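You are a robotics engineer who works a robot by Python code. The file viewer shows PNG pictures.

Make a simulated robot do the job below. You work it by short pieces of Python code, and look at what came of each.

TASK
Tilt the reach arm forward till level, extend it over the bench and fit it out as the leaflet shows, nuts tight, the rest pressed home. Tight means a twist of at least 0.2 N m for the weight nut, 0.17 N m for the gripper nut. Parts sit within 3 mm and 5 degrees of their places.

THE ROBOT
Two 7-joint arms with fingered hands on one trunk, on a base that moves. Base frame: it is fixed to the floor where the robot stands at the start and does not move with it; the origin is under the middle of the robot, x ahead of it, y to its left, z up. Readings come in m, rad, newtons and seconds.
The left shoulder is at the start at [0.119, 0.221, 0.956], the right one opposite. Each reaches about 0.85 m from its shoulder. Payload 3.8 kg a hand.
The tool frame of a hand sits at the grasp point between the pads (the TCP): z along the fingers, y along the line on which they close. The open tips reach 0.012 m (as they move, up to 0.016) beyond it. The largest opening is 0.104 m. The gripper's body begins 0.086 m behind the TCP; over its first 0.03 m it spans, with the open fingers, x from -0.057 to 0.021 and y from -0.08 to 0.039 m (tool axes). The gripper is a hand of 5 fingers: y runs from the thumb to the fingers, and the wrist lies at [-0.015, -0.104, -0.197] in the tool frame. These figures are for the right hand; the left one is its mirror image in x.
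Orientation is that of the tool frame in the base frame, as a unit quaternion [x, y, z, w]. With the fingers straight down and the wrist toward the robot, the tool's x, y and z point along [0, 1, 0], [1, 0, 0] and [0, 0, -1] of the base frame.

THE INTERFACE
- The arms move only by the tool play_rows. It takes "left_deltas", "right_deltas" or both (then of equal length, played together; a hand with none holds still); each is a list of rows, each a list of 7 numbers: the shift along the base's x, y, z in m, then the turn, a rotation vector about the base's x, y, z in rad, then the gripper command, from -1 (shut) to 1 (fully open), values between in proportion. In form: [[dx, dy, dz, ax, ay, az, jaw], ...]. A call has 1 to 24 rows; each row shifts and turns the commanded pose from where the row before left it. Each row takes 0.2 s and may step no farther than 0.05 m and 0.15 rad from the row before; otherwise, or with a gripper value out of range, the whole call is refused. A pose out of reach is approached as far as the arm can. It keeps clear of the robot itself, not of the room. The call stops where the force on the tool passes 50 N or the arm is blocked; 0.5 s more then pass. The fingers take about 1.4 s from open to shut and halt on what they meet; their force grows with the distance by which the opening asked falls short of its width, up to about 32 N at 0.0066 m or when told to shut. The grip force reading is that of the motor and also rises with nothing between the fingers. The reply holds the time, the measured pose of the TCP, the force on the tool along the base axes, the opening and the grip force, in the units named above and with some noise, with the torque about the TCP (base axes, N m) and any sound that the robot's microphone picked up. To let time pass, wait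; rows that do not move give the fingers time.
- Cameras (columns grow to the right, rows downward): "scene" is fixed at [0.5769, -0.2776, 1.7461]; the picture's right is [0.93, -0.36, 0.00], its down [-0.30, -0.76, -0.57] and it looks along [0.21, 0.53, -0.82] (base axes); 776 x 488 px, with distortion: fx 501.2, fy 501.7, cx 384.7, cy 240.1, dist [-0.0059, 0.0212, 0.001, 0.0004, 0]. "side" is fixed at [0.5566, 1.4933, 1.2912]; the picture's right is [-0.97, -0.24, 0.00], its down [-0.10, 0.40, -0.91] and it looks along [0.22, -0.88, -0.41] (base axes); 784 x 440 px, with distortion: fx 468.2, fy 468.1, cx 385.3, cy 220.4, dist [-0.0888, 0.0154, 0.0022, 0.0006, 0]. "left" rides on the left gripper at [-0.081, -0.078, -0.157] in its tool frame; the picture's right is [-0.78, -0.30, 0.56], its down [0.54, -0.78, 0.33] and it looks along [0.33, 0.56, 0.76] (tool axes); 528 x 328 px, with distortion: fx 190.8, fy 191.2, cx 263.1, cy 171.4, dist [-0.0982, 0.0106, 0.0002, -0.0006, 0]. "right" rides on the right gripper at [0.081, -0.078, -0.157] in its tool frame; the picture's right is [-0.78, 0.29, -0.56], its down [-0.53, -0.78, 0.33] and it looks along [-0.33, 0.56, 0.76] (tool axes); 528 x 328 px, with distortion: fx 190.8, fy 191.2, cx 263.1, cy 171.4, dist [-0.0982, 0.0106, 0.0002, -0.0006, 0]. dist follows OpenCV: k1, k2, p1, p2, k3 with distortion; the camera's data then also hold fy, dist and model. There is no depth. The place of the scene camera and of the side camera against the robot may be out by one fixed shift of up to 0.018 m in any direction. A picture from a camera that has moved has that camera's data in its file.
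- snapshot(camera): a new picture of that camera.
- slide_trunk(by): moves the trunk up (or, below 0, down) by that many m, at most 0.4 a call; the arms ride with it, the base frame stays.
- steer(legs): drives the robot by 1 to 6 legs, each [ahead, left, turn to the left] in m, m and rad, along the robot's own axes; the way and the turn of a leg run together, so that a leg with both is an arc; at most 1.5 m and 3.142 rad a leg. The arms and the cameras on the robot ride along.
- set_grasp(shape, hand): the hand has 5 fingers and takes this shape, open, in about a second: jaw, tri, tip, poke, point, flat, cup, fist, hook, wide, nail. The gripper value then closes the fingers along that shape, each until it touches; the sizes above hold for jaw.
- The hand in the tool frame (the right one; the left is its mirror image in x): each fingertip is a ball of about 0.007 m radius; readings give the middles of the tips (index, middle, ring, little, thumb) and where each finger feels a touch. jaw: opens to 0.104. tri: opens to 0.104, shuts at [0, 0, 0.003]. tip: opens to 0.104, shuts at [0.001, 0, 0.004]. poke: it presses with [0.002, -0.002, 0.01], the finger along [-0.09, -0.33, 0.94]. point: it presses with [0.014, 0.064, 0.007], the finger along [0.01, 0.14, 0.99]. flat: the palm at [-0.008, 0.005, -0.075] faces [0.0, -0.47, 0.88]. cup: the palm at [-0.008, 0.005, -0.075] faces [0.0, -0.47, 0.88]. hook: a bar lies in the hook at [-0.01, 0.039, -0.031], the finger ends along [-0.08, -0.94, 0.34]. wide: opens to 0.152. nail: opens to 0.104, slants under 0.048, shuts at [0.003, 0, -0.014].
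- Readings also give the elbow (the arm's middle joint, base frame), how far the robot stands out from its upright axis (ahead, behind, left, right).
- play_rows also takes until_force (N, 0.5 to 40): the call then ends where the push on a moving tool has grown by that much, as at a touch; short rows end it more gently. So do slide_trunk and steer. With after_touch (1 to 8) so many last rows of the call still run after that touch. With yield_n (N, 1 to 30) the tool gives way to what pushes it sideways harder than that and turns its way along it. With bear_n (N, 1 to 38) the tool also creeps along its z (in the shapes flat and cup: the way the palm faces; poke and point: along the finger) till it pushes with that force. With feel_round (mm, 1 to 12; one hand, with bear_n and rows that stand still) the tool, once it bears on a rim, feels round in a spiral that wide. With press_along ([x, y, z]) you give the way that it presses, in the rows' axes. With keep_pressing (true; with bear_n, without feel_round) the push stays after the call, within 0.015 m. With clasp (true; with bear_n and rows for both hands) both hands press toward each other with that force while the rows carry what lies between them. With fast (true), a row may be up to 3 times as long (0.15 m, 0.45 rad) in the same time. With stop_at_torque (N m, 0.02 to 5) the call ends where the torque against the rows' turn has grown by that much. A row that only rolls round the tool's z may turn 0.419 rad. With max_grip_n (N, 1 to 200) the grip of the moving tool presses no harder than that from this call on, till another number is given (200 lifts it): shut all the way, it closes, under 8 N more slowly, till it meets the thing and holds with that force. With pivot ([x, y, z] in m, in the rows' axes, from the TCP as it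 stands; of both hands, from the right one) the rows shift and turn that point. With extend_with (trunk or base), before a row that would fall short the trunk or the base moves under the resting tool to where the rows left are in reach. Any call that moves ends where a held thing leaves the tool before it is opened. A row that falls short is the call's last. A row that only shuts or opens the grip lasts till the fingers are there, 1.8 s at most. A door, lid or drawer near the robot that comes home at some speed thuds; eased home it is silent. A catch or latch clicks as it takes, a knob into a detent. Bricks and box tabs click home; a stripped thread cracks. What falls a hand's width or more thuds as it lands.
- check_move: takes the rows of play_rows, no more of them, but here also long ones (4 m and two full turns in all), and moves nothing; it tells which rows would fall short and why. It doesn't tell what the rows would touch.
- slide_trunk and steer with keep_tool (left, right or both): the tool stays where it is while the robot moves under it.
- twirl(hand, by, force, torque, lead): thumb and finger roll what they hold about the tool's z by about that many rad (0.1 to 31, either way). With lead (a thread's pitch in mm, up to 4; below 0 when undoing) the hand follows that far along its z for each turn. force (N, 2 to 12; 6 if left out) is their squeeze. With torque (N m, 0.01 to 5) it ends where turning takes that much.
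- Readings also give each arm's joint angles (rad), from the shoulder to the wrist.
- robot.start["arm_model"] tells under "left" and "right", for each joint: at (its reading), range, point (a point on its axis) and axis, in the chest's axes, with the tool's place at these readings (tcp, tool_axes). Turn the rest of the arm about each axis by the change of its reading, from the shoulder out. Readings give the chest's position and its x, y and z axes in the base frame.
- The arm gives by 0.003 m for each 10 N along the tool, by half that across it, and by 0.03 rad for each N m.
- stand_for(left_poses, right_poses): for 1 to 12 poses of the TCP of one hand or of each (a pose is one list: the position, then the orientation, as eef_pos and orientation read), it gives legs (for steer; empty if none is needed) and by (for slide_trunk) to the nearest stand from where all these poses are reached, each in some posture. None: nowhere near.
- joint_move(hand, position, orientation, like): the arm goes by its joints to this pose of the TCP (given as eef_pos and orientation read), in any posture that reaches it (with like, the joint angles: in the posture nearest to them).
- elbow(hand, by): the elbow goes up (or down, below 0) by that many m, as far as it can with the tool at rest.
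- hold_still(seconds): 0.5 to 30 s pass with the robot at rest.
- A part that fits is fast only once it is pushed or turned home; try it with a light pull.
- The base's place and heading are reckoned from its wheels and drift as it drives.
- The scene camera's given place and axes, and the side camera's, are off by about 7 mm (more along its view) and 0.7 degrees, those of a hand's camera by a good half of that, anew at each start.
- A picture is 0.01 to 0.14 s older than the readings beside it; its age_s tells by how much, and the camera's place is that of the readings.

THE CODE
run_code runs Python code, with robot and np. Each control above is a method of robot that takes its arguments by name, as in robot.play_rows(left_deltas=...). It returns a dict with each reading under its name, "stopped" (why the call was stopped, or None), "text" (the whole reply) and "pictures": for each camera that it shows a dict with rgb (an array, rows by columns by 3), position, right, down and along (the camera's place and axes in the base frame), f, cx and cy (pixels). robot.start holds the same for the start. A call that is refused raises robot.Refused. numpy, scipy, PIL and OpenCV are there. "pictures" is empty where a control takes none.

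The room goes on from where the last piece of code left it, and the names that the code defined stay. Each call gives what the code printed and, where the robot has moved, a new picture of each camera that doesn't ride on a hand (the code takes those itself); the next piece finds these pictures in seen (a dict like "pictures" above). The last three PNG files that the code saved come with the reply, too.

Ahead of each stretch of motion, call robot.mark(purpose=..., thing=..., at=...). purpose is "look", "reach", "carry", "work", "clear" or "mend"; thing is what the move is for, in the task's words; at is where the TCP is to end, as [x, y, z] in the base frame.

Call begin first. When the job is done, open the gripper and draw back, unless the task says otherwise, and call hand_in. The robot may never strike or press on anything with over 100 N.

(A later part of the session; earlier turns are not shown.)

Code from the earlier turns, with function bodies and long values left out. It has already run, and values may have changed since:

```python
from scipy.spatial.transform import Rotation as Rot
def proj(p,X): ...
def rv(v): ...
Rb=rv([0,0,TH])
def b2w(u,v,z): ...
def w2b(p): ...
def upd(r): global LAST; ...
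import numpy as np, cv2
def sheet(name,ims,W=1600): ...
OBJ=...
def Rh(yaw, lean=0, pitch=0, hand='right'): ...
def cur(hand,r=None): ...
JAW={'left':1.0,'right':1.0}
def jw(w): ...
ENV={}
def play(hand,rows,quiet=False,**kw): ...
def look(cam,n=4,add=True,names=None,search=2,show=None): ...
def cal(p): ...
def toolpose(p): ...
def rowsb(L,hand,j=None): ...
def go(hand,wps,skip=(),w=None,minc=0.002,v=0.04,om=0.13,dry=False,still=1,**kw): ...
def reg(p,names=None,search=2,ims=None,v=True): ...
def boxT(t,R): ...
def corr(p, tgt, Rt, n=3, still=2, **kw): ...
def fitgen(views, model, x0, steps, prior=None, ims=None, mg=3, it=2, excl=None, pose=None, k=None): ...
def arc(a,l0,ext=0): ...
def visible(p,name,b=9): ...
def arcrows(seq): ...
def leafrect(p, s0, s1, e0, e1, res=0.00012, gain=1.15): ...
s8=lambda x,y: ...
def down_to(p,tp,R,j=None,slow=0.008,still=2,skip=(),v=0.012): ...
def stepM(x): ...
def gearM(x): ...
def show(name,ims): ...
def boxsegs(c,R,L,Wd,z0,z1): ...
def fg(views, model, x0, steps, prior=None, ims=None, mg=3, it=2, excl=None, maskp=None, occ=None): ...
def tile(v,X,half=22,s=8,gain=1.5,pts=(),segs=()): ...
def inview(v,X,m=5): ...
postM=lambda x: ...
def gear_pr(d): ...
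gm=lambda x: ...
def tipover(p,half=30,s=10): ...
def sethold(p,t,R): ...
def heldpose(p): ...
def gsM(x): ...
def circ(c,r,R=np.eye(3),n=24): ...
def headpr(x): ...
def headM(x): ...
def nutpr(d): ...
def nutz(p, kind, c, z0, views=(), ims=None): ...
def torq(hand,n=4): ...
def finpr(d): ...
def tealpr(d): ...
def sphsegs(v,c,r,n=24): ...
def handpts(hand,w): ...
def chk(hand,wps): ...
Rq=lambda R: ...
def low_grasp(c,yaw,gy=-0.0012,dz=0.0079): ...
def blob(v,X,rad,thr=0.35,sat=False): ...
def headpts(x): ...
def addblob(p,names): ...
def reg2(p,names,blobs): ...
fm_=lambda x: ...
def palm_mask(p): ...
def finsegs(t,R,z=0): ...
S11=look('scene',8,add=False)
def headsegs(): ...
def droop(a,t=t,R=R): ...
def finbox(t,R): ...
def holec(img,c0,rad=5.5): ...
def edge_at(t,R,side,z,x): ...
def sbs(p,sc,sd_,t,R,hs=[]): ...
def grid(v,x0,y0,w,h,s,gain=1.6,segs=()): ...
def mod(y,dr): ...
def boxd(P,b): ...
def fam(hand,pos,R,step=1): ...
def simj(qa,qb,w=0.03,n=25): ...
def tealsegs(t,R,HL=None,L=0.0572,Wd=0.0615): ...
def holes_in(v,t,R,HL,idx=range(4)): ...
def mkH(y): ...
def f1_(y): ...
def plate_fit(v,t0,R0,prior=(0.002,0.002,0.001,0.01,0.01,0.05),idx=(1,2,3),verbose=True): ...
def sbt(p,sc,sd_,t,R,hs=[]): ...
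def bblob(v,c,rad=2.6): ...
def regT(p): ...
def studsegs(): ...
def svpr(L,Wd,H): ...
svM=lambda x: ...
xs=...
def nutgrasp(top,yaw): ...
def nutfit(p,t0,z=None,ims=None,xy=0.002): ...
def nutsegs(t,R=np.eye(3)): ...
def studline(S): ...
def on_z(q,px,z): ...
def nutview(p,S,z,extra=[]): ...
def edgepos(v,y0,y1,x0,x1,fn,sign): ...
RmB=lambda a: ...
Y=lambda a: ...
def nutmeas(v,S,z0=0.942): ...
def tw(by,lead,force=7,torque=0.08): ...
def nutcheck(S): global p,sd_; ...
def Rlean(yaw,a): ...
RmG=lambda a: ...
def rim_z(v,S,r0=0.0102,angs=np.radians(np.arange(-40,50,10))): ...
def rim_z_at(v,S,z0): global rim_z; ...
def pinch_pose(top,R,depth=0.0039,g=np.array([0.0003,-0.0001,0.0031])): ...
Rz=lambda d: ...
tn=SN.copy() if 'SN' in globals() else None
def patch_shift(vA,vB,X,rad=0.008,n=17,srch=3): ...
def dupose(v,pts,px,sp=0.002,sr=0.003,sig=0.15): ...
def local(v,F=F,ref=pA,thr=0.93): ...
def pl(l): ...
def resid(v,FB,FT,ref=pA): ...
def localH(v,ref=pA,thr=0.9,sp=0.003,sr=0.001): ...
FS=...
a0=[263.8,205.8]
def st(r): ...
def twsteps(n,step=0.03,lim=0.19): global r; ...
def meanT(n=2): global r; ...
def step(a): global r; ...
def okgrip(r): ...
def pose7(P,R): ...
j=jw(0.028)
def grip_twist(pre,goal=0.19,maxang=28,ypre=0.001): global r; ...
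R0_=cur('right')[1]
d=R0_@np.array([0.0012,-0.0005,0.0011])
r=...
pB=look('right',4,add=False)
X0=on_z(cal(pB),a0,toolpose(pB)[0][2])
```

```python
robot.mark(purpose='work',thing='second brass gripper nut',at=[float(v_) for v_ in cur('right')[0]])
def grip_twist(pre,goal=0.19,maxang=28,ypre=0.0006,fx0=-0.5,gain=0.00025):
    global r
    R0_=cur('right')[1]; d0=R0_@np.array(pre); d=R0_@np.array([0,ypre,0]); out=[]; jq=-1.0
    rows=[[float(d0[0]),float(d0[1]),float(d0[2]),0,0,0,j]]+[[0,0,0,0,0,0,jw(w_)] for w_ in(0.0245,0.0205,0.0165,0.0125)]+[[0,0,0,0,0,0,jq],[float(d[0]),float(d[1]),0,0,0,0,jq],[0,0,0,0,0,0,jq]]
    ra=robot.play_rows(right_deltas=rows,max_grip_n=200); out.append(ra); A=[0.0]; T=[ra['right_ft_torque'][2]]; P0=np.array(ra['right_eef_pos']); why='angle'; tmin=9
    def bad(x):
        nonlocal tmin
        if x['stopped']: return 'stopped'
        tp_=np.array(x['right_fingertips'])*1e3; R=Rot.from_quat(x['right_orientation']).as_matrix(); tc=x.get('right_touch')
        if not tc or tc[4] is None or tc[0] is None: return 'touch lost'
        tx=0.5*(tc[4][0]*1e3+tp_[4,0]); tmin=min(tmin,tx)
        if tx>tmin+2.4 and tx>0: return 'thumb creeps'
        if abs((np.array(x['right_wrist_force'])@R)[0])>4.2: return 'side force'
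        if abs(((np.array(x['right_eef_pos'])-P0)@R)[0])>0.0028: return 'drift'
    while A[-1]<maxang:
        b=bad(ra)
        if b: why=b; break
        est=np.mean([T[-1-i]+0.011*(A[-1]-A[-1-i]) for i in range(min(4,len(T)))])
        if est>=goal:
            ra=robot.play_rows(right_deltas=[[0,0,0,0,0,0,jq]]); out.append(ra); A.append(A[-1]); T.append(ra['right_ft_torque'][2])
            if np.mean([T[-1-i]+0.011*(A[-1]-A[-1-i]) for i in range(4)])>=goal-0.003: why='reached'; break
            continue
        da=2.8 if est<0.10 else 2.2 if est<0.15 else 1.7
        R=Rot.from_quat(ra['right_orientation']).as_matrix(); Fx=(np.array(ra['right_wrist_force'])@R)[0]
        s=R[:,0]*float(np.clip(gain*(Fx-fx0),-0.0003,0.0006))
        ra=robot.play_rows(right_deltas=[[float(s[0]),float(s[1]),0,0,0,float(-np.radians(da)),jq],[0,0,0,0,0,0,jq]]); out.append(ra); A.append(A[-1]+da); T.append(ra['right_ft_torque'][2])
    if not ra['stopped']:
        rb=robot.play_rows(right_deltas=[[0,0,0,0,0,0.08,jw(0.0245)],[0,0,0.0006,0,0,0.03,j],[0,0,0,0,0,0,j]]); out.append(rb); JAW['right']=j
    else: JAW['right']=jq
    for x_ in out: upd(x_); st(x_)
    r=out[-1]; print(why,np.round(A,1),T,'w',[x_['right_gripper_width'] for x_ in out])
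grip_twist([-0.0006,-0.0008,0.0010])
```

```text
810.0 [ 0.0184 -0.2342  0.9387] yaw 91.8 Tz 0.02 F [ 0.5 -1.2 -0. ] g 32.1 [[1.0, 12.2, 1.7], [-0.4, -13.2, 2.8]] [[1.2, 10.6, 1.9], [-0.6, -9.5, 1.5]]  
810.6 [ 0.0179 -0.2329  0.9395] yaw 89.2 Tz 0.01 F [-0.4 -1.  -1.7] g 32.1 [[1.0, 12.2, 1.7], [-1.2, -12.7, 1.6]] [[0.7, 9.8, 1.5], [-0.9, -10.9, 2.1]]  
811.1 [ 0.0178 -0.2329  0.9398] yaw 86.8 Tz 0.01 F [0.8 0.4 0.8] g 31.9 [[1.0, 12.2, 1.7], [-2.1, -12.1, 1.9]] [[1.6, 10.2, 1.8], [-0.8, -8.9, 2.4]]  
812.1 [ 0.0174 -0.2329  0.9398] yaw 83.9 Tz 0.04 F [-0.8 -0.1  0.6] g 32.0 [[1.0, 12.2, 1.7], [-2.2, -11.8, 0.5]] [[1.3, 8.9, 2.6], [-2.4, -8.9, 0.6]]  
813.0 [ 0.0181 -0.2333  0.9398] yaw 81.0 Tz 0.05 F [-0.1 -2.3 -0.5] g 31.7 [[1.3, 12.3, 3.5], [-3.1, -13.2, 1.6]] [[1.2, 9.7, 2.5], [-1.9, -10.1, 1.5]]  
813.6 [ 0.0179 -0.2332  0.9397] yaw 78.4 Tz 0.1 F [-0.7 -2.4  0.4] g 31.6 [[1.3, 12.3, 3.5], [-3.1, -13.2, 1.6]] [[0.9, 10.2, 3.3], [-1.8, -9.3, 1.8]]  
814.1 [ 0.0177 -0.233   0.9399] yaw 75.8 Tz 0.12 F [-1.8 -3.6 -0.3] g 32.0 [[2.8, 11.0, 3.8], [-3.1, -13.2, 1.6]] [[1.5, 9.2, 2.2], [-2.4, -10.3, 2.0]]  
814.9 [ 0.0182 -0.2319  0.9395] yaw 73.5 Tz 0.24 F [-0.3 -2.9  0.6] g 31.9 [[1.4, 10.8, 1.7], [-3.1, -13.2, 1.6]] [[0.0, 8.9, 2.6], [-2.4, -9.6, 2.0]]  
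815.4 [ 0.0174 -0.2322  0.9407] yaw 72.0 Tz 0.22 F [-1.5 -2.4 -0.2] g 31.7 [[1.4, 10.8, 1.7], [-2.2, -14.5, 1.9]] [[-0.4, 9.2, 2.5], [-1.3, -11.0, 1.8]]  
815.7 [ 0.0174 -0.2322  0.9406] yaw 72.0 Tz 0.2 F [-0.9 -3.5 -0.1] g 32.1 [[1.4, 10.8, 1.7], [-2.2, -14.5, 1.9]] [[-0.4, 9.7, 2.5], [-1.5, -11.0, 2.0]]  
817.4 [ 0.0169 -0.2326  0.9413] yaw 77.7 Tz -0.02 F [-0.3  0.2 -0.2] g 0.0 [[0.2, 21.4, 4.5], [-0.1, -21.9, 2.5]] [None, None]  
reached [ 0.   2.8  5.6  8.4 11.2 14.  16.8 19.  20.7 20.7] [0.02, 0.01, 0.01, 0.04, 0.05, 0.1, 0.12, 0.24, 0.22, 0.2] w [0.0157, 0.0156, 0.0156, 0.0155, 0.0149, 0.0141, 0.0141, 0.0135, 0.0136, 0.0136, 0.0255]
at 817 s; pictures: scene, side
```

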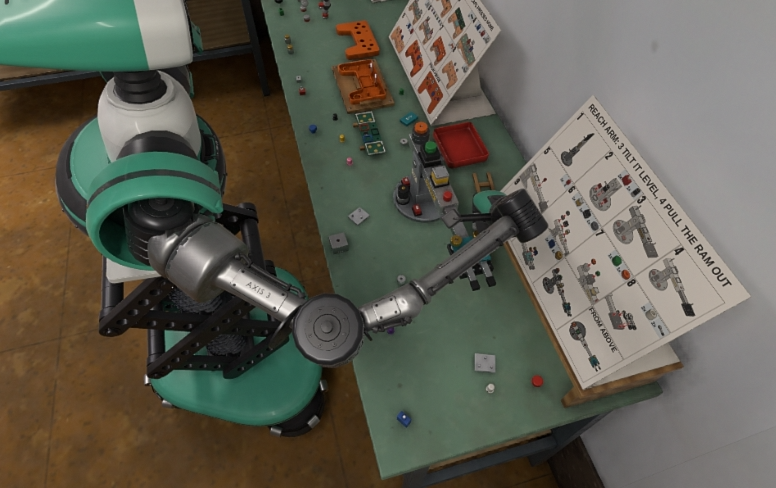

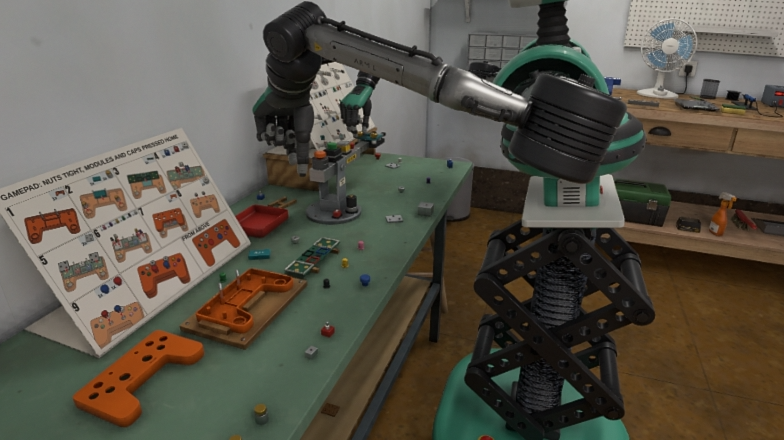

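```python
robot.mark(purpose='reach',thing='first brass gripper nut',at=[float(v_) for v_ in b2w(-0.0275,-0.2326,0.940)])
p0,R0=cur('right'); b0=w2b(p0)
wps=[(p0+[0,0,0.012],R0,j,0.012),(b2w(b0[0]-0.012,b0[1],0.962),Rh(83),j),(b2w(b0[0]-0.040,b0[1],0.962),Rh(92),j),(b2w(b0[0]-0.0455,b0[1],0.956),Rh(92),j,0.012)]
r=go('right',wps,skip=('studF',),still=2,v=0.025)
pB=look('right',4,add=False)
tn2=tn+Rb@np.array([0,0.0023,0])
sheet('a.png',[tile(pB,tn2,26,14,1.6,segs=nutsegs(tn2)),tile(pB,tn2,26,14,1.6)])
print(np.round(w2b(toolpose(pB)[0]),4))
```

```text
rows 6 clear [('ssk', 5.8), ('tealp', 6.6), ('nutN', 7.1), ('f1g2', 10.9)] ik [0.74, 0.65, 0.64]
right t 819.1  | b [-0.0297 -0.231   0.9551] yaw 91.9 z [-0.002 -0.004 -1.   ] F [-0.5  0.1 -0.2] Fm [-0.3  0.2  0.4] T [-0.04 -0.   -0.04] w 0.0253 g 0.1 tips [[0.2, 21.4, 4.5], [-0.1, -21.9, 2.5]] elb [-0.32 -0.43  1.09] q [ 1.4   0.95 -1.05  1.42  1.94 -1.53 -1.15]
[-0.0274 -0.2339  0.9557]
at 819 s; pictures: scene, side, a.png
```

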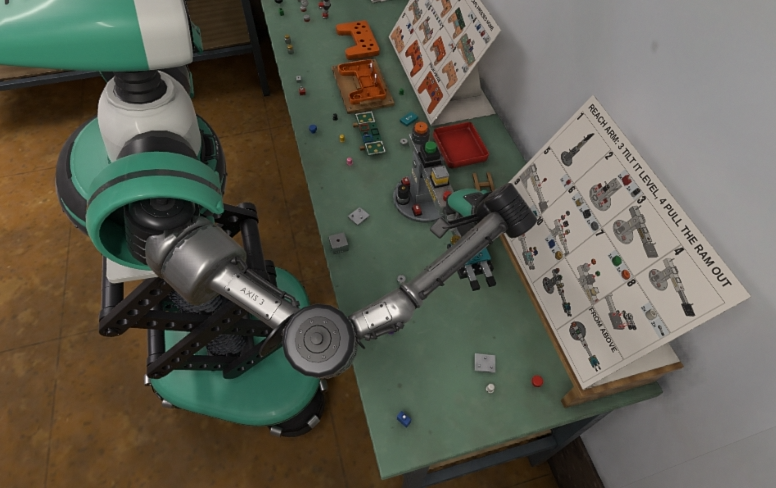

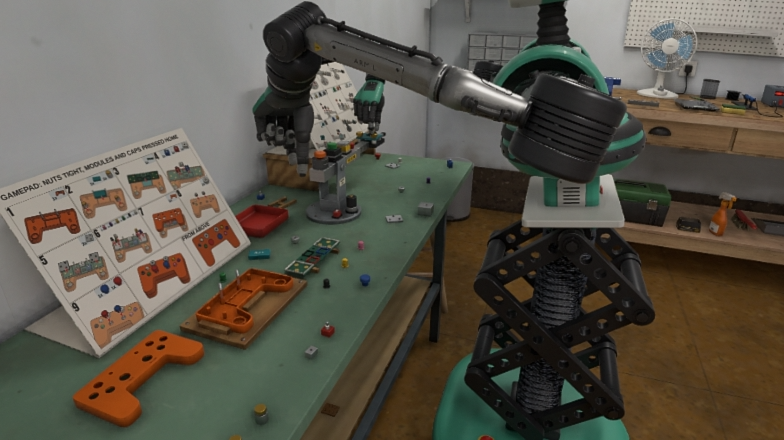

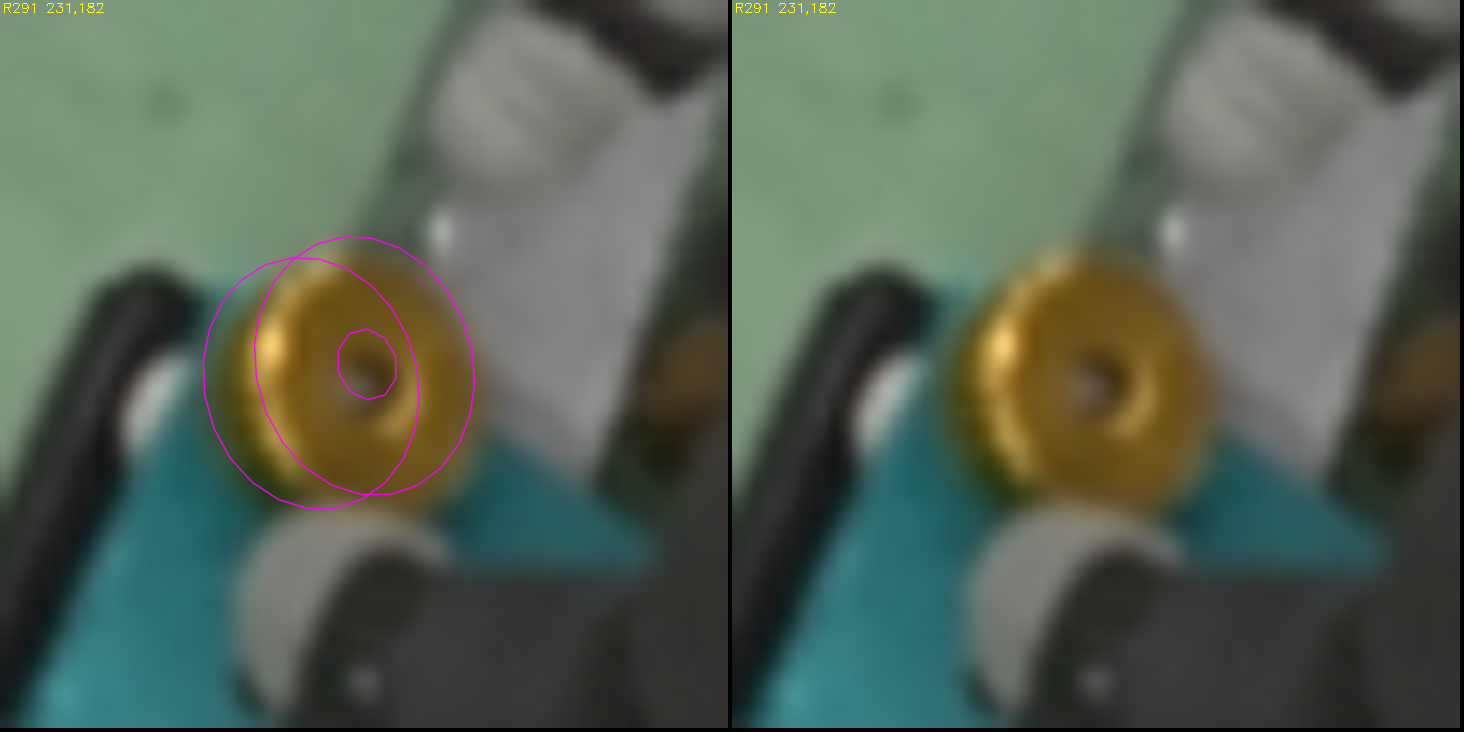

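```python
t0_,R0_=toolpose(pB); nx=on_z(cal(pB),[257.1,209.2],t0_[2]-0.0144); print(np.round(R0_.T@(nx-t0_)*1e3,1))
d=nx-R0_@np.array([0.0004,0.0002,0])-t0_; d[2]=-0.0151; print(np.round(Rb.T@d*1e3,1))
rows=[[float(v_) for v_ in np.r_[d[0]*a,d[1]*a,d[2]*b,0,0,0,j]] for a,b in[(0.6,0.2),(0.4,0.3),(0,0.3),(0,0.2)]]+[[0,0,0,0,0,0,j]]*2
r=play('right',rows)
pB=look('right',4,add=False)
X0=on_z(cal(pB),a0,toolpose(pB)[0][2]); print(np.round(w2b(toolpose(pB)[0]),4))
sheet('a.png',[tile(pB,X0,24,15,1.8,segs=nutsegs(X0)),tile(pB,X0,24,15,1.8)])
```

```text
[-1.2 -0.1 14.4]
[  1.6  -0.3 -15.1]
right t 820.4  | b [-0.0288 -0.2321  0.9403] yaw 91.9 z [-0.002 -0.004 -1.   ] F [-0.3 -0.1  0.1] Fm [-0.2  0.   0.8] T [-0.02 -0.   -0.01] w 0.0258 g 0.1 tips [[0.2, 21.4, 4.5], [-0.1, -21.9, 2.5]] elb [-0.32 -0.44  1.08] q [ 1.37  0.95 -1.05  1.41  1.93 -1.51 -1.17]
[-0.0268 -0.2344  0.941 ]
at 820 s; pictures: scene, side, a.png
```

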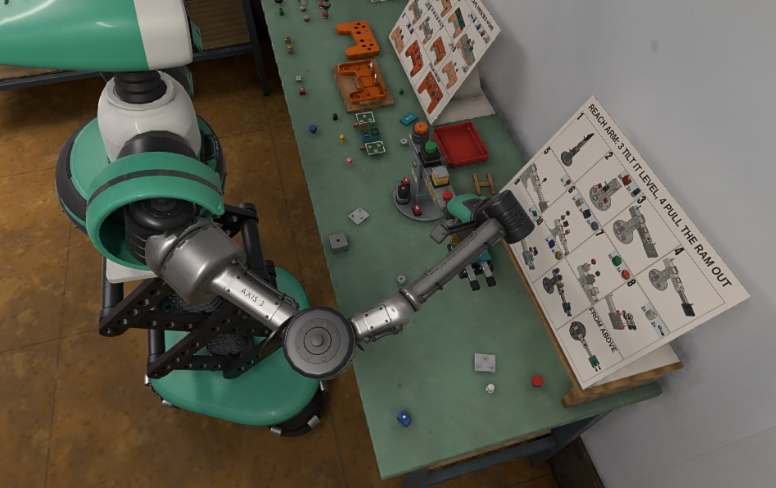

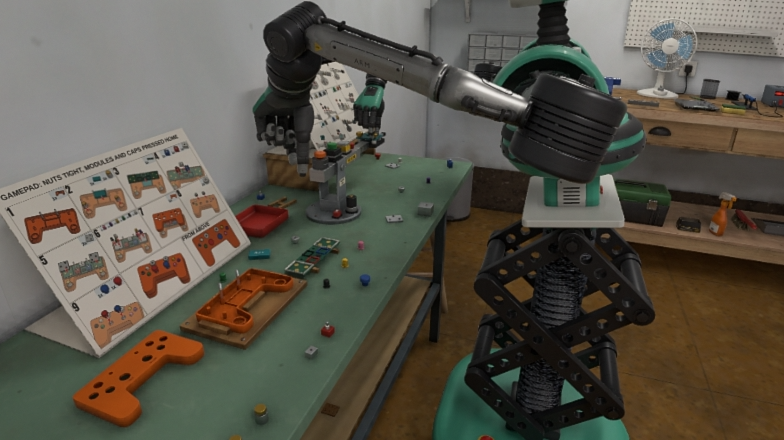

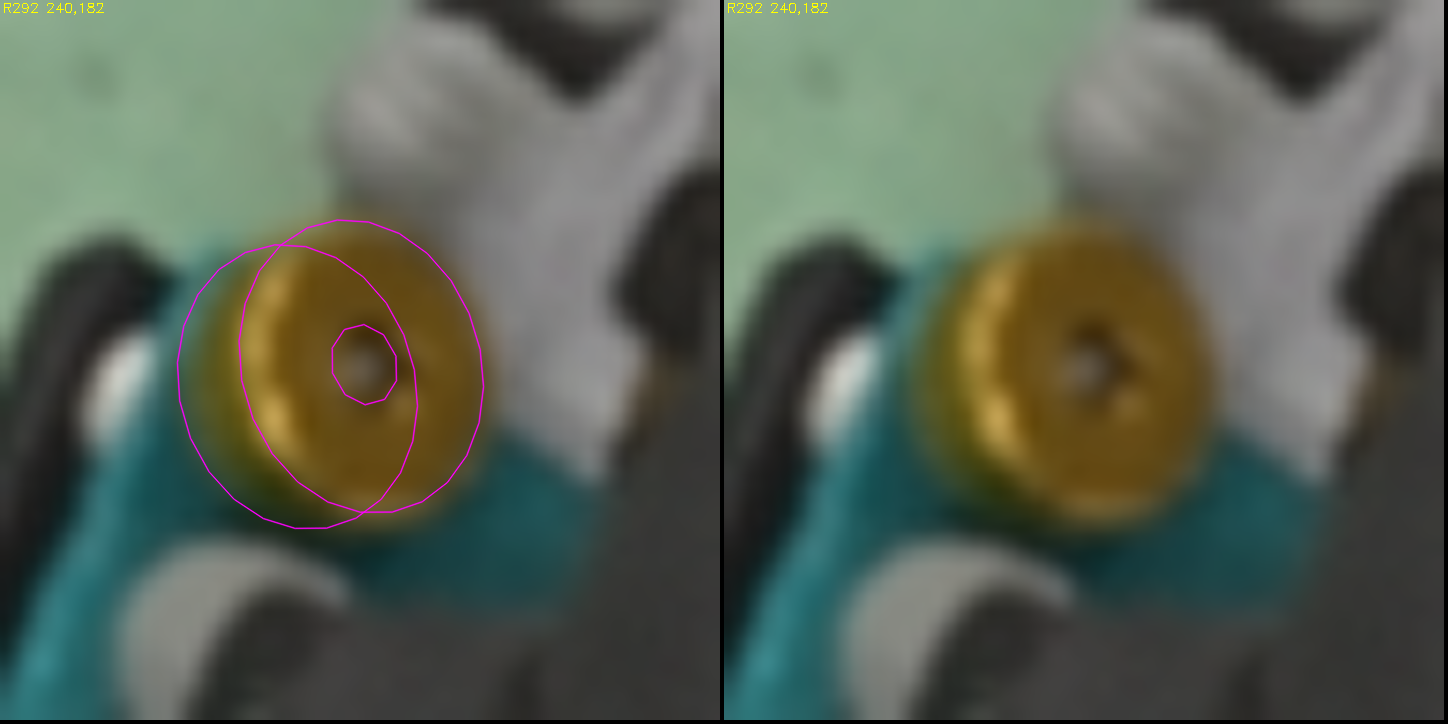

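```python
robot.mark(purpose='work',thing='first brass gripper nut',at=[float(v_) for v_ in cur('right')[0]])
grip_twist([-0.0010,0.0,0.0002])
```

```text
822.5 [-0.0289 -0.2334  0.9397] yaw 91.9 Tz 0.01 F [ 2.5 -2.5  0.4] g 31.9 [[1.3, 13.7, 2.2], [-0.5, -14.0, 2.2]] [[1.2, 9.7, 3.4], [-0.2, -8.9, 1.9]]  
823.1 [-0.0292 -0.2333  0.9398] yaw 89.5 Tz 0.07 F [ 1.5 -2.6 -0.2] g 32.4 [[1.3, 13.7, 2.2], [-1.6, -13.4, 1.6]] [[1.2, 10.0, 3.5], [-1.8, -8.7, 1.6]]  
823.6 [-0.0304 -0.2327  0.9405] yaw 86.8 Tz 0.07 F [ 2.  -2.2  0.1] g 31.3 [[1.3, 13.7, 2.2], [-3.6, -14.1, 2.4]] [[0.5, 9.7, 3.5], [-1.6, -9.2, 3.1]]  
824.3 [-0.0315 -0.2329  0.9404] yaw 83.9 Tz 0.07 F [ 4.  -2.1  0.2] g 32.0 [[0.6, 12.0, 3.1], [1.5, -13.6, 1.9]] [[-0.2, 9.4, 2.4], [1.1, -9.3, 2.6]]  
826.2 [-0.0289 -0.2306  0.9418] yaw 89.8 Tz -0.01 F [ 0.2 -0.8 -0.7] g 0.0 [[0.9, 21.1, 4.7], [0.3, -22.0, 1.7]] [None, None]  
thumb creeps [0.  2.8 5.6 8.4] [0.01, 0.07, 0.07, 0.07] w [0.0162, 0.0161, 0.0156, 0.0162, 0.0303]
at 826 s; pictures: scene, side
```

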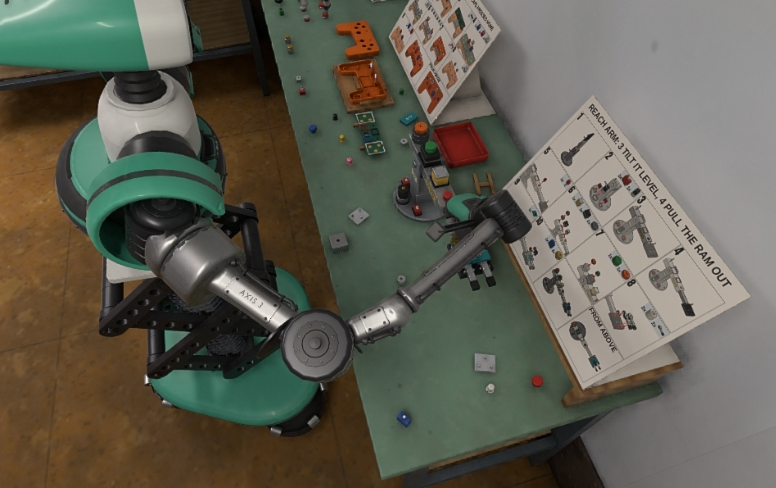

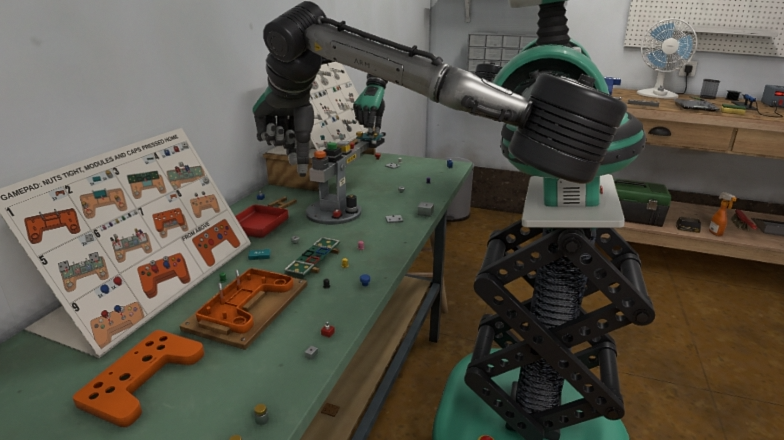

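```python
robot.mark(purpose='mend',thing='first brass gripper nut',at=[float(v_) for v_ in b2w(-0.0275,-0.2326,0.940)])
pB=look('right',4,add=False)
X0=on_z(cal(pB),a0,toolpose(pB)[0][2]); print(np.round(w2b(toolpose(pB)[0]),4))
sheet('a.png',[tile(pB,X0,24,15,1.8,segs=nutsegs(X0)),tile(pB,X0,24,15,1.8)])
```

```text
[-0.0282 -0.2327  0.9423]
at 826 s; pictures: a.png
```

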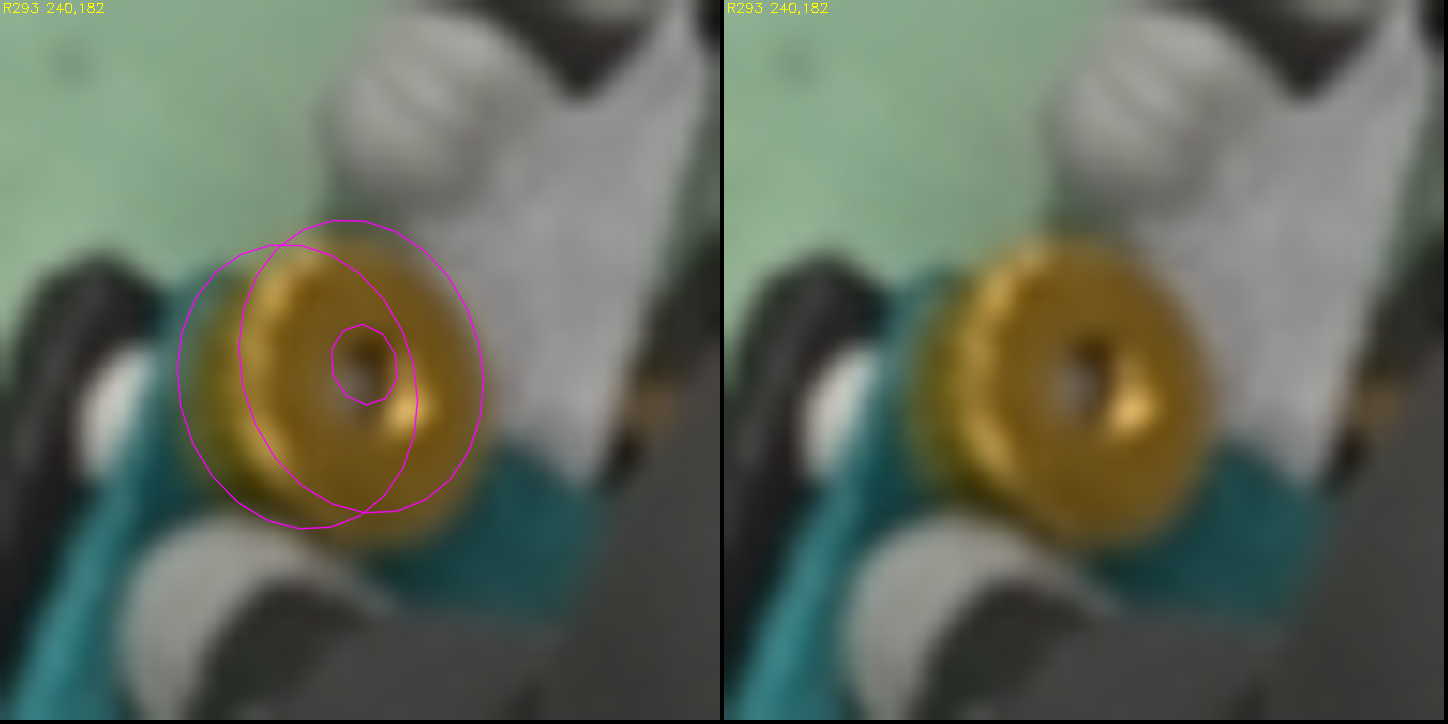

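```python
R0_=cur('right')[1]; d=R0_@np.array([-0.0021,-0.0005,0.0018])
r=play('right',[[float(d[0]),float(d[1]),float(d[2]),0,0,0.04,j],[0,0,0,0,0,0,j],[0,0,0,0,0,0,j]],quiet=True); st(r)
pB=look('right',4,add=False)
X0=on_z(cal(pB),a0,toolpose(pB)[0][2]); print(np.round(w2b(toolpose(pB)[0]),4))
sheet('a.png',[tile(pB,X0,24,15,1.8,segs=nutsegs(X0)),tile(pB,X0,24,15,1.8)])
```

```text
827.0 [-0.0277 -0.2328  0.9387] yaw 92.2 Tz 0.02 F [ 0.7 -0.3 -0.8] g 0.0 [[0.1, 21.4, 4.1], [0.4, -21.5, 3.0]] [None, None]  
[-0.0249 -0.2338  0.9398]
at 827 s; pictures: scene, side, a.png
```

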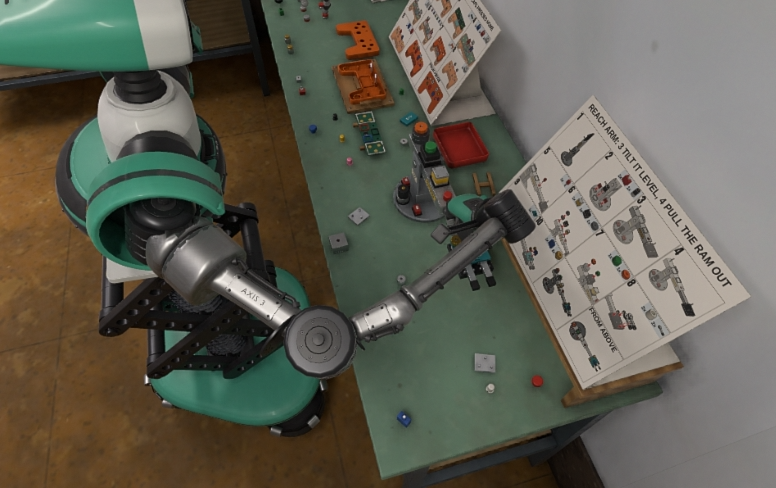

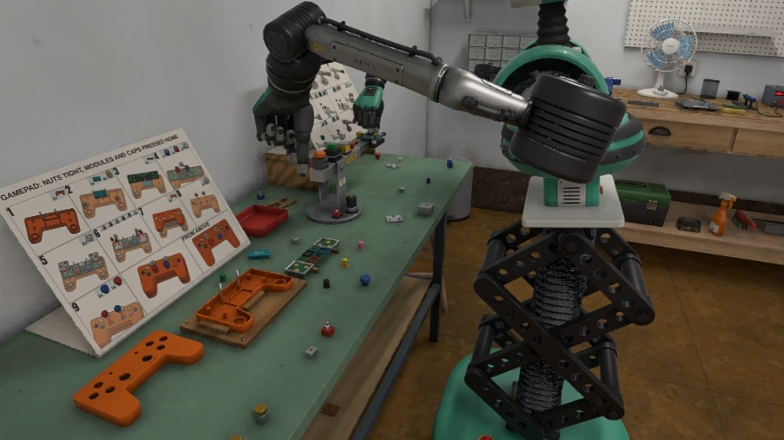

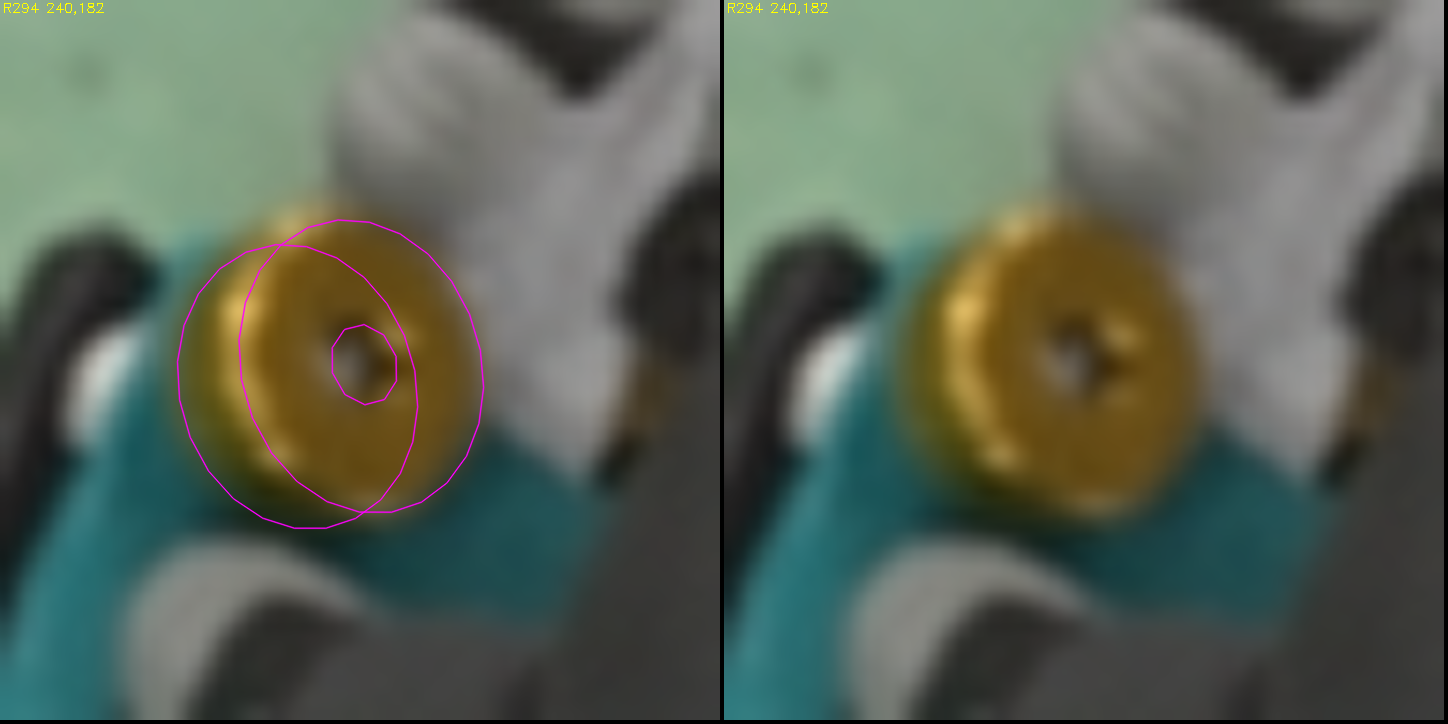

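```python
robot.mark(purpose='work',thing='first brass gripper nut',at=[float(v_) for v_ in cur('right')[0]])
grip_twist([0.0,0.0,0.0])
```

```text
829.0 [-0.0275 -0.2323  0.94  ] yaw 92.2 Tz 0.0 F [ 2.  -1.8 -0.4] g 32.6 [[2.2, 12.2, 3.0], [-1.3, -15.0, 2.3]] [[0.7, 9.0, 2.7], [-0.5, -10.6, 2.0]]  
829.5 [-0.0292 -0.2322  0.94  ] yaw 89.8 Tz 0.01 F [-0.8 -3.  -0.5] g 32.2 [[0.8, 12.9, 3.6], [-2.0, -13.8, 1.9]] [[0.8, 8.9, 3.3], [-1.6, -9.6, 1.7]]  
830.1 [-0.0291 -0.2322  0.9399] yaw 86.8 Tz 0.07 F [-0.3 -3.3 -1.3] g 31.9 [[2.1, 13.1, 2.8], [-2.0, -13.8, 1.9]] [[1.7, 9.0, 3.5], [-1.2, -9.8, 1.0]]  
830.6 [-0.0291 -0.2321  0.9399] yaw 84.0 Tz 0.11 F [-0.1 -2.7 -1.6] g 31.9 [[2.1, 13.1, 2.8], [-3.4, -15.0, 1.9]] [[1.2, 9.2, 2.6], [-0.7, -9.8, 1.8]]  
831.4 [-0.0291 -0.2321  0.94  ] yaw 81.5 Tz 0.12 F [ 0.5 -1.8 -0.4] g 32.0 [[2.1, 13.1, 2.8], [-3.4, -15.0, 1.9]] [[1.0, 9.3, 2.8], [-1.6, -9.9, 1.6]]  
832.1 [-0.0289 -0.2319  0.94  ] yaw 79.2 Tz 0.17 F [-0.1 -2.9 -0.5] g 31.7 [[2.1, 13.1, 2.8], [-2.5, -15.4, 1.8]] [[0.9, 9.0, 3.3], [-0.7, -11.6, 2.2]]  
832.6 [-0.0288 -0.232   0.94  ] yaw 77.4 Tz 0.16 F [ 0.5 -2.9 -1.7] g 32.0 [[2.1, 13.1, 2.8], [-2.5, -15.4, 1.8]] [[1.1, 8.9, 3.4], [-1.0, -10.5, 1.8]]  
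833.1 [-0.029  -0.2321  0.9401] yaw 75.7 Tz 0.2 F [-1.6 -2.2 -0.9] g 32.5 [[1.7, 12.8, 3.2], [-1.5, -15.6, 1.7]] [[0.9, 9.5, 2.8], [-0.9, -11.7, 1.8]]  
833.4 [-0.028  -0.2338  0.9392] yaw 75.7 Tz 0.17 F [-3.2 -1.9 -1.7] g 32.3 [[2.0, 13.2, 3.0], [-1.5, -15.6, 1.7]] [[0.9, 8.9, 3.2], [-0.5, -11.4, 2.0]]  
835.4 [-0.0284 -0.2319  0.9401] yaw 81.9 Tz 0.02 F [ 0.8  0.6 -0. ] g 0.2 [[0.6, 21.1, 3.9], [0.8, -21.5, 2.2]] [None, None]  
reached [ 0.   2.8  5.6  8.4 11.2 13.4 15.1 16.8 16.8] [0.0, 0.01, 0.07, 0.11, 0.12, 0.17, 0.16, 0.2, 0.17] w [0.0164, 0.0161, 0.0161, 0.0161, 0.0161, 0.016, 0.016, 0.0149, 0.0149, 0.0296]
at 835 s; pictures: scene, side
```

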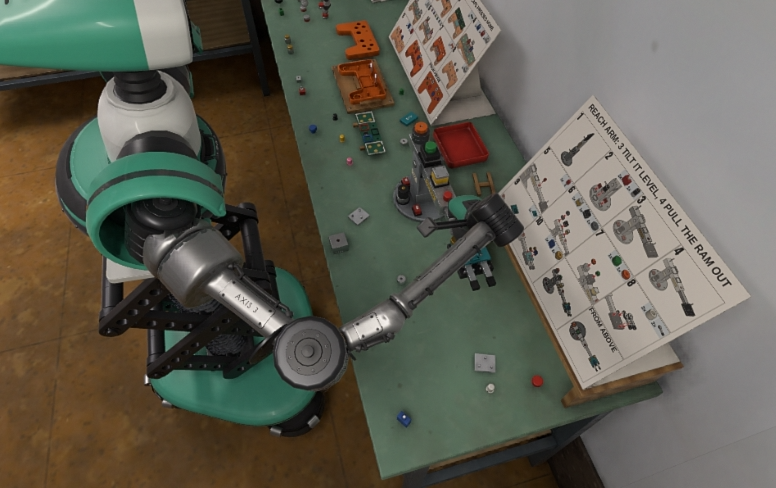

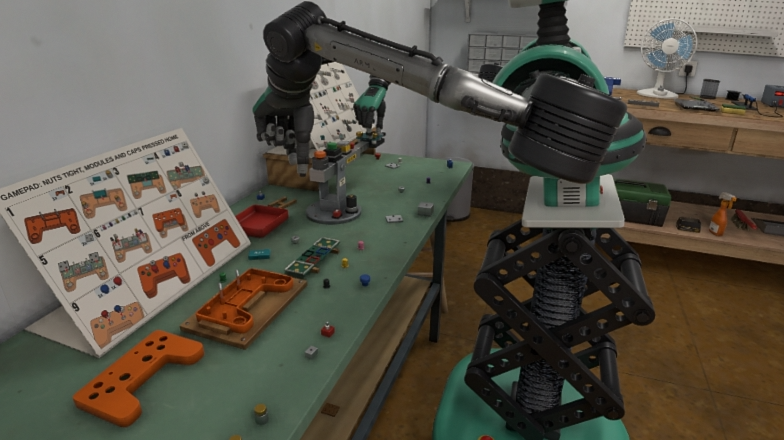

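```python
robot.mark(purpose='work',thing='ram of the reach arm',at=[float(v_) for v_ in b2w(-0.0278,-0.241,0.9415)])
rows=rowsb([(0.0004,-0.002,0.0012),(0,-0.002,0)]+[(0,-0.0015,0)]*5,'right',j)
r=play('right',rows,until_force=5.0); st(r)
sc_=look('scene',6,add=False)
for k in('step','greynut','headc2','headc3'):
    X,rad=FS[k]; d,c=patch_shift(S11,sc_,X,rad); Xn=on_z(cal(sc_),proj(cal(sc_),X)+d,X[2]); print(k,round(c,3),np.round(d,2),np.round(Rb.T@(Xn-X)*1e3,1))
```

```text
right t 837.2  | b [-0.0283 -0.2407  0.9416] yaw 81.9 z [-0.002 -0.006 -1.   ] F [-0.4  2.5  1.3]  T [-0.02  0.01  0.02] w 0.0278 g 0.1 tips [[1.2, 24.1, 4.9], [-0.3, -22.6, 3.0]] elb [-0.34 -0.45  1.08] q [ 1.32  1.02 -1.    1.49  1.89 -1.42 -1.01]
   > right_touch: [[-0.0004, 0.0193, 0.0036], -, -, -, -]
837.2 [-0.0283 -0.2407  0.9416] yaw 81.9 Tz 0.02 F [ 0.7  2.4 -1.3] g 0.1 [[1.2, 24.1, 4.9], [-0.3, -22.6, 3.0]] [[-0.4, 19.3, 3.6], None]  
step 0.965 [-0.12 -0.04] [-0.2  0.2  0. ]
greynut 0.974 [0.04 0.02] [ 0.1 -0.1  0. ]
headc2 0.984 [-0.46 -0.61] [-0.4  1.6  0. ]
headc3 0.76 [ 0.34 -0.35] [0.9 0.6 0. ]
at 837 s; pictures: scene, side
```

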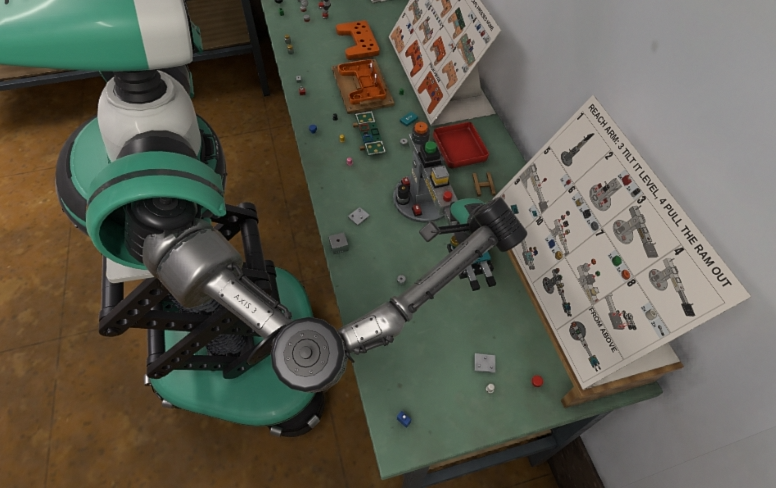

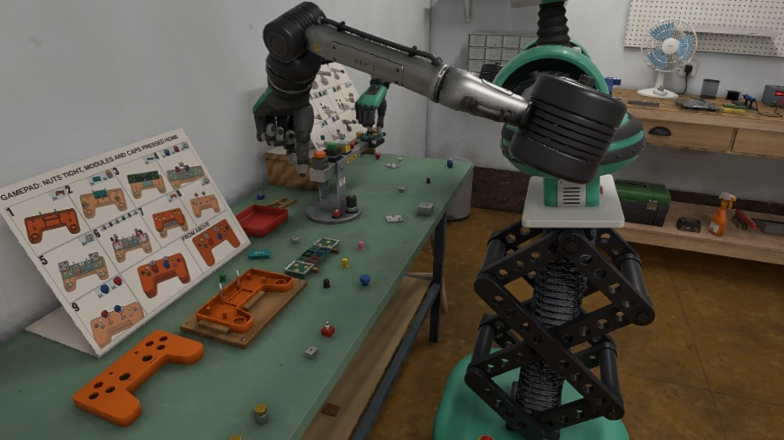

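```python
rows=rowsb([(0,-0.0015,0.0004)]+[(0,-0.0015,0)]*5,'right',j)
r=play('right',rows,until_force=3.8); st(r)
sc_=look('scene',6,add=False)
for k in('step','greynut','headc2','headc3'):
    X,rad=FS[k]; d,c=patch_shift(S11,sc_,X,rad); Xn=on_z(cal(sc_),proj(cal(sc_),X)+d,X[2]); print(k,round(c,3),np.round(d,2),np.round(Rb.T@(Xn-X)*1e3,1))
```

```text
right t 838.8 STOP stopped in row 5 (right hand): the force on the tool changed by as much as was asked; the  | b [-0.0272 -0.2419  0.9423] yaw 82.1 z [-0.002  0.    -1.   ] F [-0.2  6.9 -0.8]  T [ 0.02 -0.02  0.  ] w 0.0264 g 0.1 tips [[0.3, 22.3, 4.4], [-0.3, -22.6, 3.0]] elb [-0.34 -0.45  1.08] q [ 1.32  1.02 -1.    1.48  1.89 -1.42 -1.02]
   > right_touch: [[-0.0001, 0.017, 0.0041], -, -, -, -]
838.8 [-0.0272 -0.2419  0.9423] yaw 82.1 Tz 0.0 F [1.2 6.8 0.8] g 0.1 [[0.3, 22.3, 4.4], [-0.3, -22.6, 3.0]] [[-0.1, 17.0, 4.1], None] stopped in row 5 (right hand): the force on the tool changed by as much as was asked; the commanded pose now lies on the row's line, as far along as the tool got 
step 0.965 [-0.12 -0.03] [-0.2  0.2  0. ]
greynut 0.976 [0.03 0.02] [ 0.1 -0.1  0. ]
headc2 0.996 [ 0.06 -0.  ] [ 0.1 -0.   0. ]
headc3 0.792 [0.68 0.23] [ 1.1 -0.8  0. ]
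at 839 s; pictures: scene, side
```

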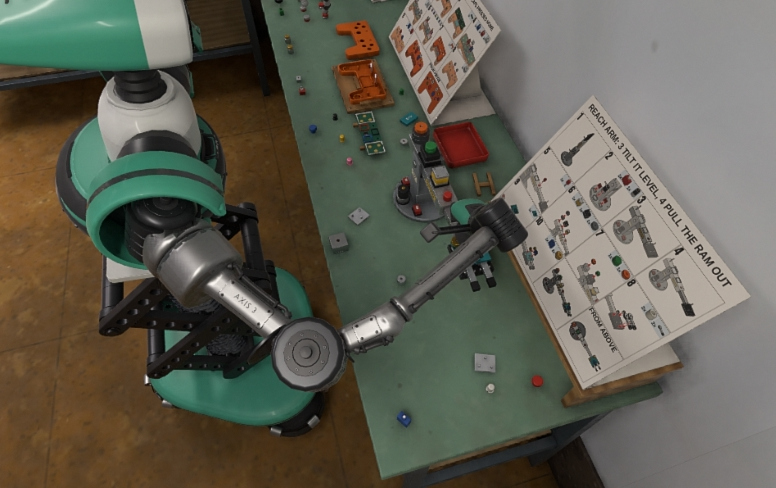

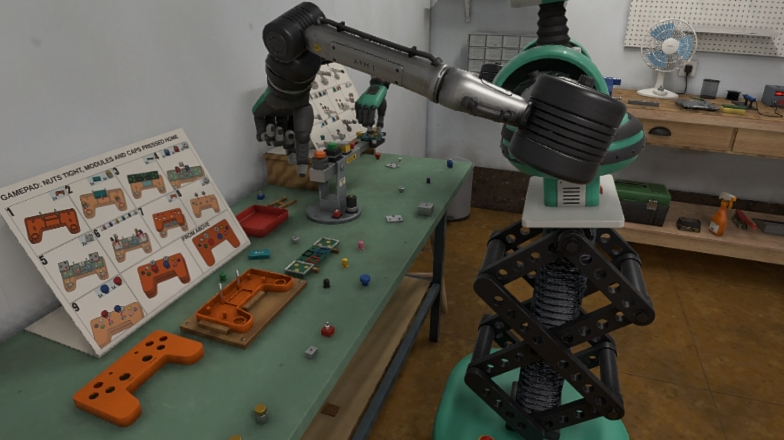

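```python
ENV['nutF']=(0.0085,0.029,-0.2454,-0.225,0.92,0.9415)
sv=OBJ['servo']['p'].copy(); print(np.round(xs,4) if 'xs' in globals() else None, svpr if 'svpr' in globals() else None)
js=jw(0.027)
p0,R0=cur('right'); b0=w2b(p0)
hv=sv+np.array([0,0,0.028])
wps=[(b2w(b0[0],b0[1]+0.006,b0[2]+0.001),R0,j,0.008),(b2w(b0[0],b0[1]+0.006,0.966),R0,j,0.014),(b2w(-0.07,-0.29,0.975),Rh(70),js),(b2w(-0.17,-0.43,0.90),Rh(45),js),(hv+[0,0,0.02],Rh(33),js),(hv,Rh(33),js,0.015)]
rows=go('right',wps,dry=True,skip=('nutN',)); print(len(rows))
```

```text
[-0.2051 -0.4901 -0.9956  0.0229  0.0128  0.0211] <function svpr at 0x7f549949f240>
rows 14 clear [('tealp', 5.4), ('studN', 5.8), ('pivN', 8.0), ('f2g', 9.6)] ik [0.72, 0.73, 0.68, 0.61, 0.65, 0.65]
check: every row is in reach
right fingertips at the last pose, as now bent (base frame): [[0.73, -0.051, 0.824], [0.711, -0.071, 0.875], [0.715, -0.087, 0.883], [0.718, -0.097, 0.89], [0.69, -0.071, 0.825]]
15
at 839 s; pictures: scene, side
```

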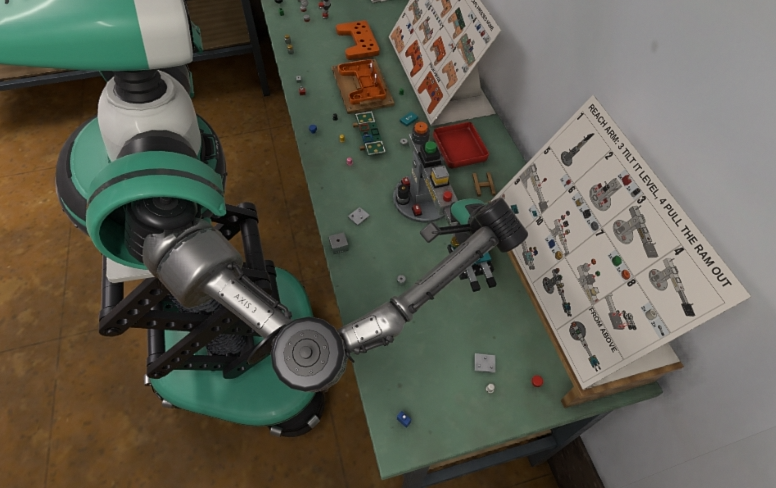

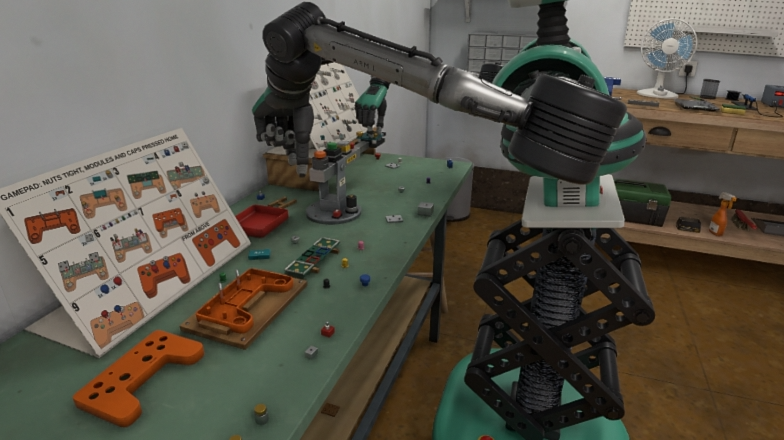

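```python
robot.mark(purpose='reach',thing='blue servo',at=[float(v_) for v_ in sv-[0,0,0.002]])
r=go('right',wps,skip=('nutN',),still=2)
p=look('right',4); reg(p,['white','redcap','purple','greynut'])
ims=[]; xs2=fg([p],svM,xs,[0.0005,0.0005,0.02,0.0005,0.0005,0.0005],prior=[0.004,0.004,0.1,0.0003,0.0003,0.0003],ims=ims,occ=True)
print(np.degrees(xs2[2]))
pr,R_,t_=svM(xs2)
sheet('a.png',[tile(p,t_,26,14,1.8)]+ims)
```

```text
rows 14 clear [('tealp', 5.4), ('studN', 5.8), ('pivN', 8.0), ('f2g', 9.6)] ik [0.72, 0.73, 0.68, 0.61, 0.65, 0.65]
right t 842.9  | b [-0.2054 -0.4909  0.8285] yaw 32.7 z [ 0.    -0.004 -1.   ] F [0.3 1.  0.3] Fm [-0.2  0.1  0. ] T [0.01 0.   0.01] w 0.0262 g 0.0 tips [[0.6, 20.4, 4.0], [-0.3, -22.6, 3.0]] elb [-0.56 -0.49  1.19] q [ 1.08  1.95 -1.45  1.83  2.37 -0.64 -1.16]
R297 dp [-0.3  0.8  0.1  0.2  0.2  0.4] [('greynut', 0.77), ('purple', 0.6)] dropped []
x [-0.2037 -0.4912 -0.9736  0.0229  0.0129  0.021 ] sd [  0.27   0.15 140.23   0.39   0.37   0.41] rms 5.7
-55.78185260682058
(c, R, L, Wd, z0, z1)
at 843 s; pictures: scene, side, a.png
```

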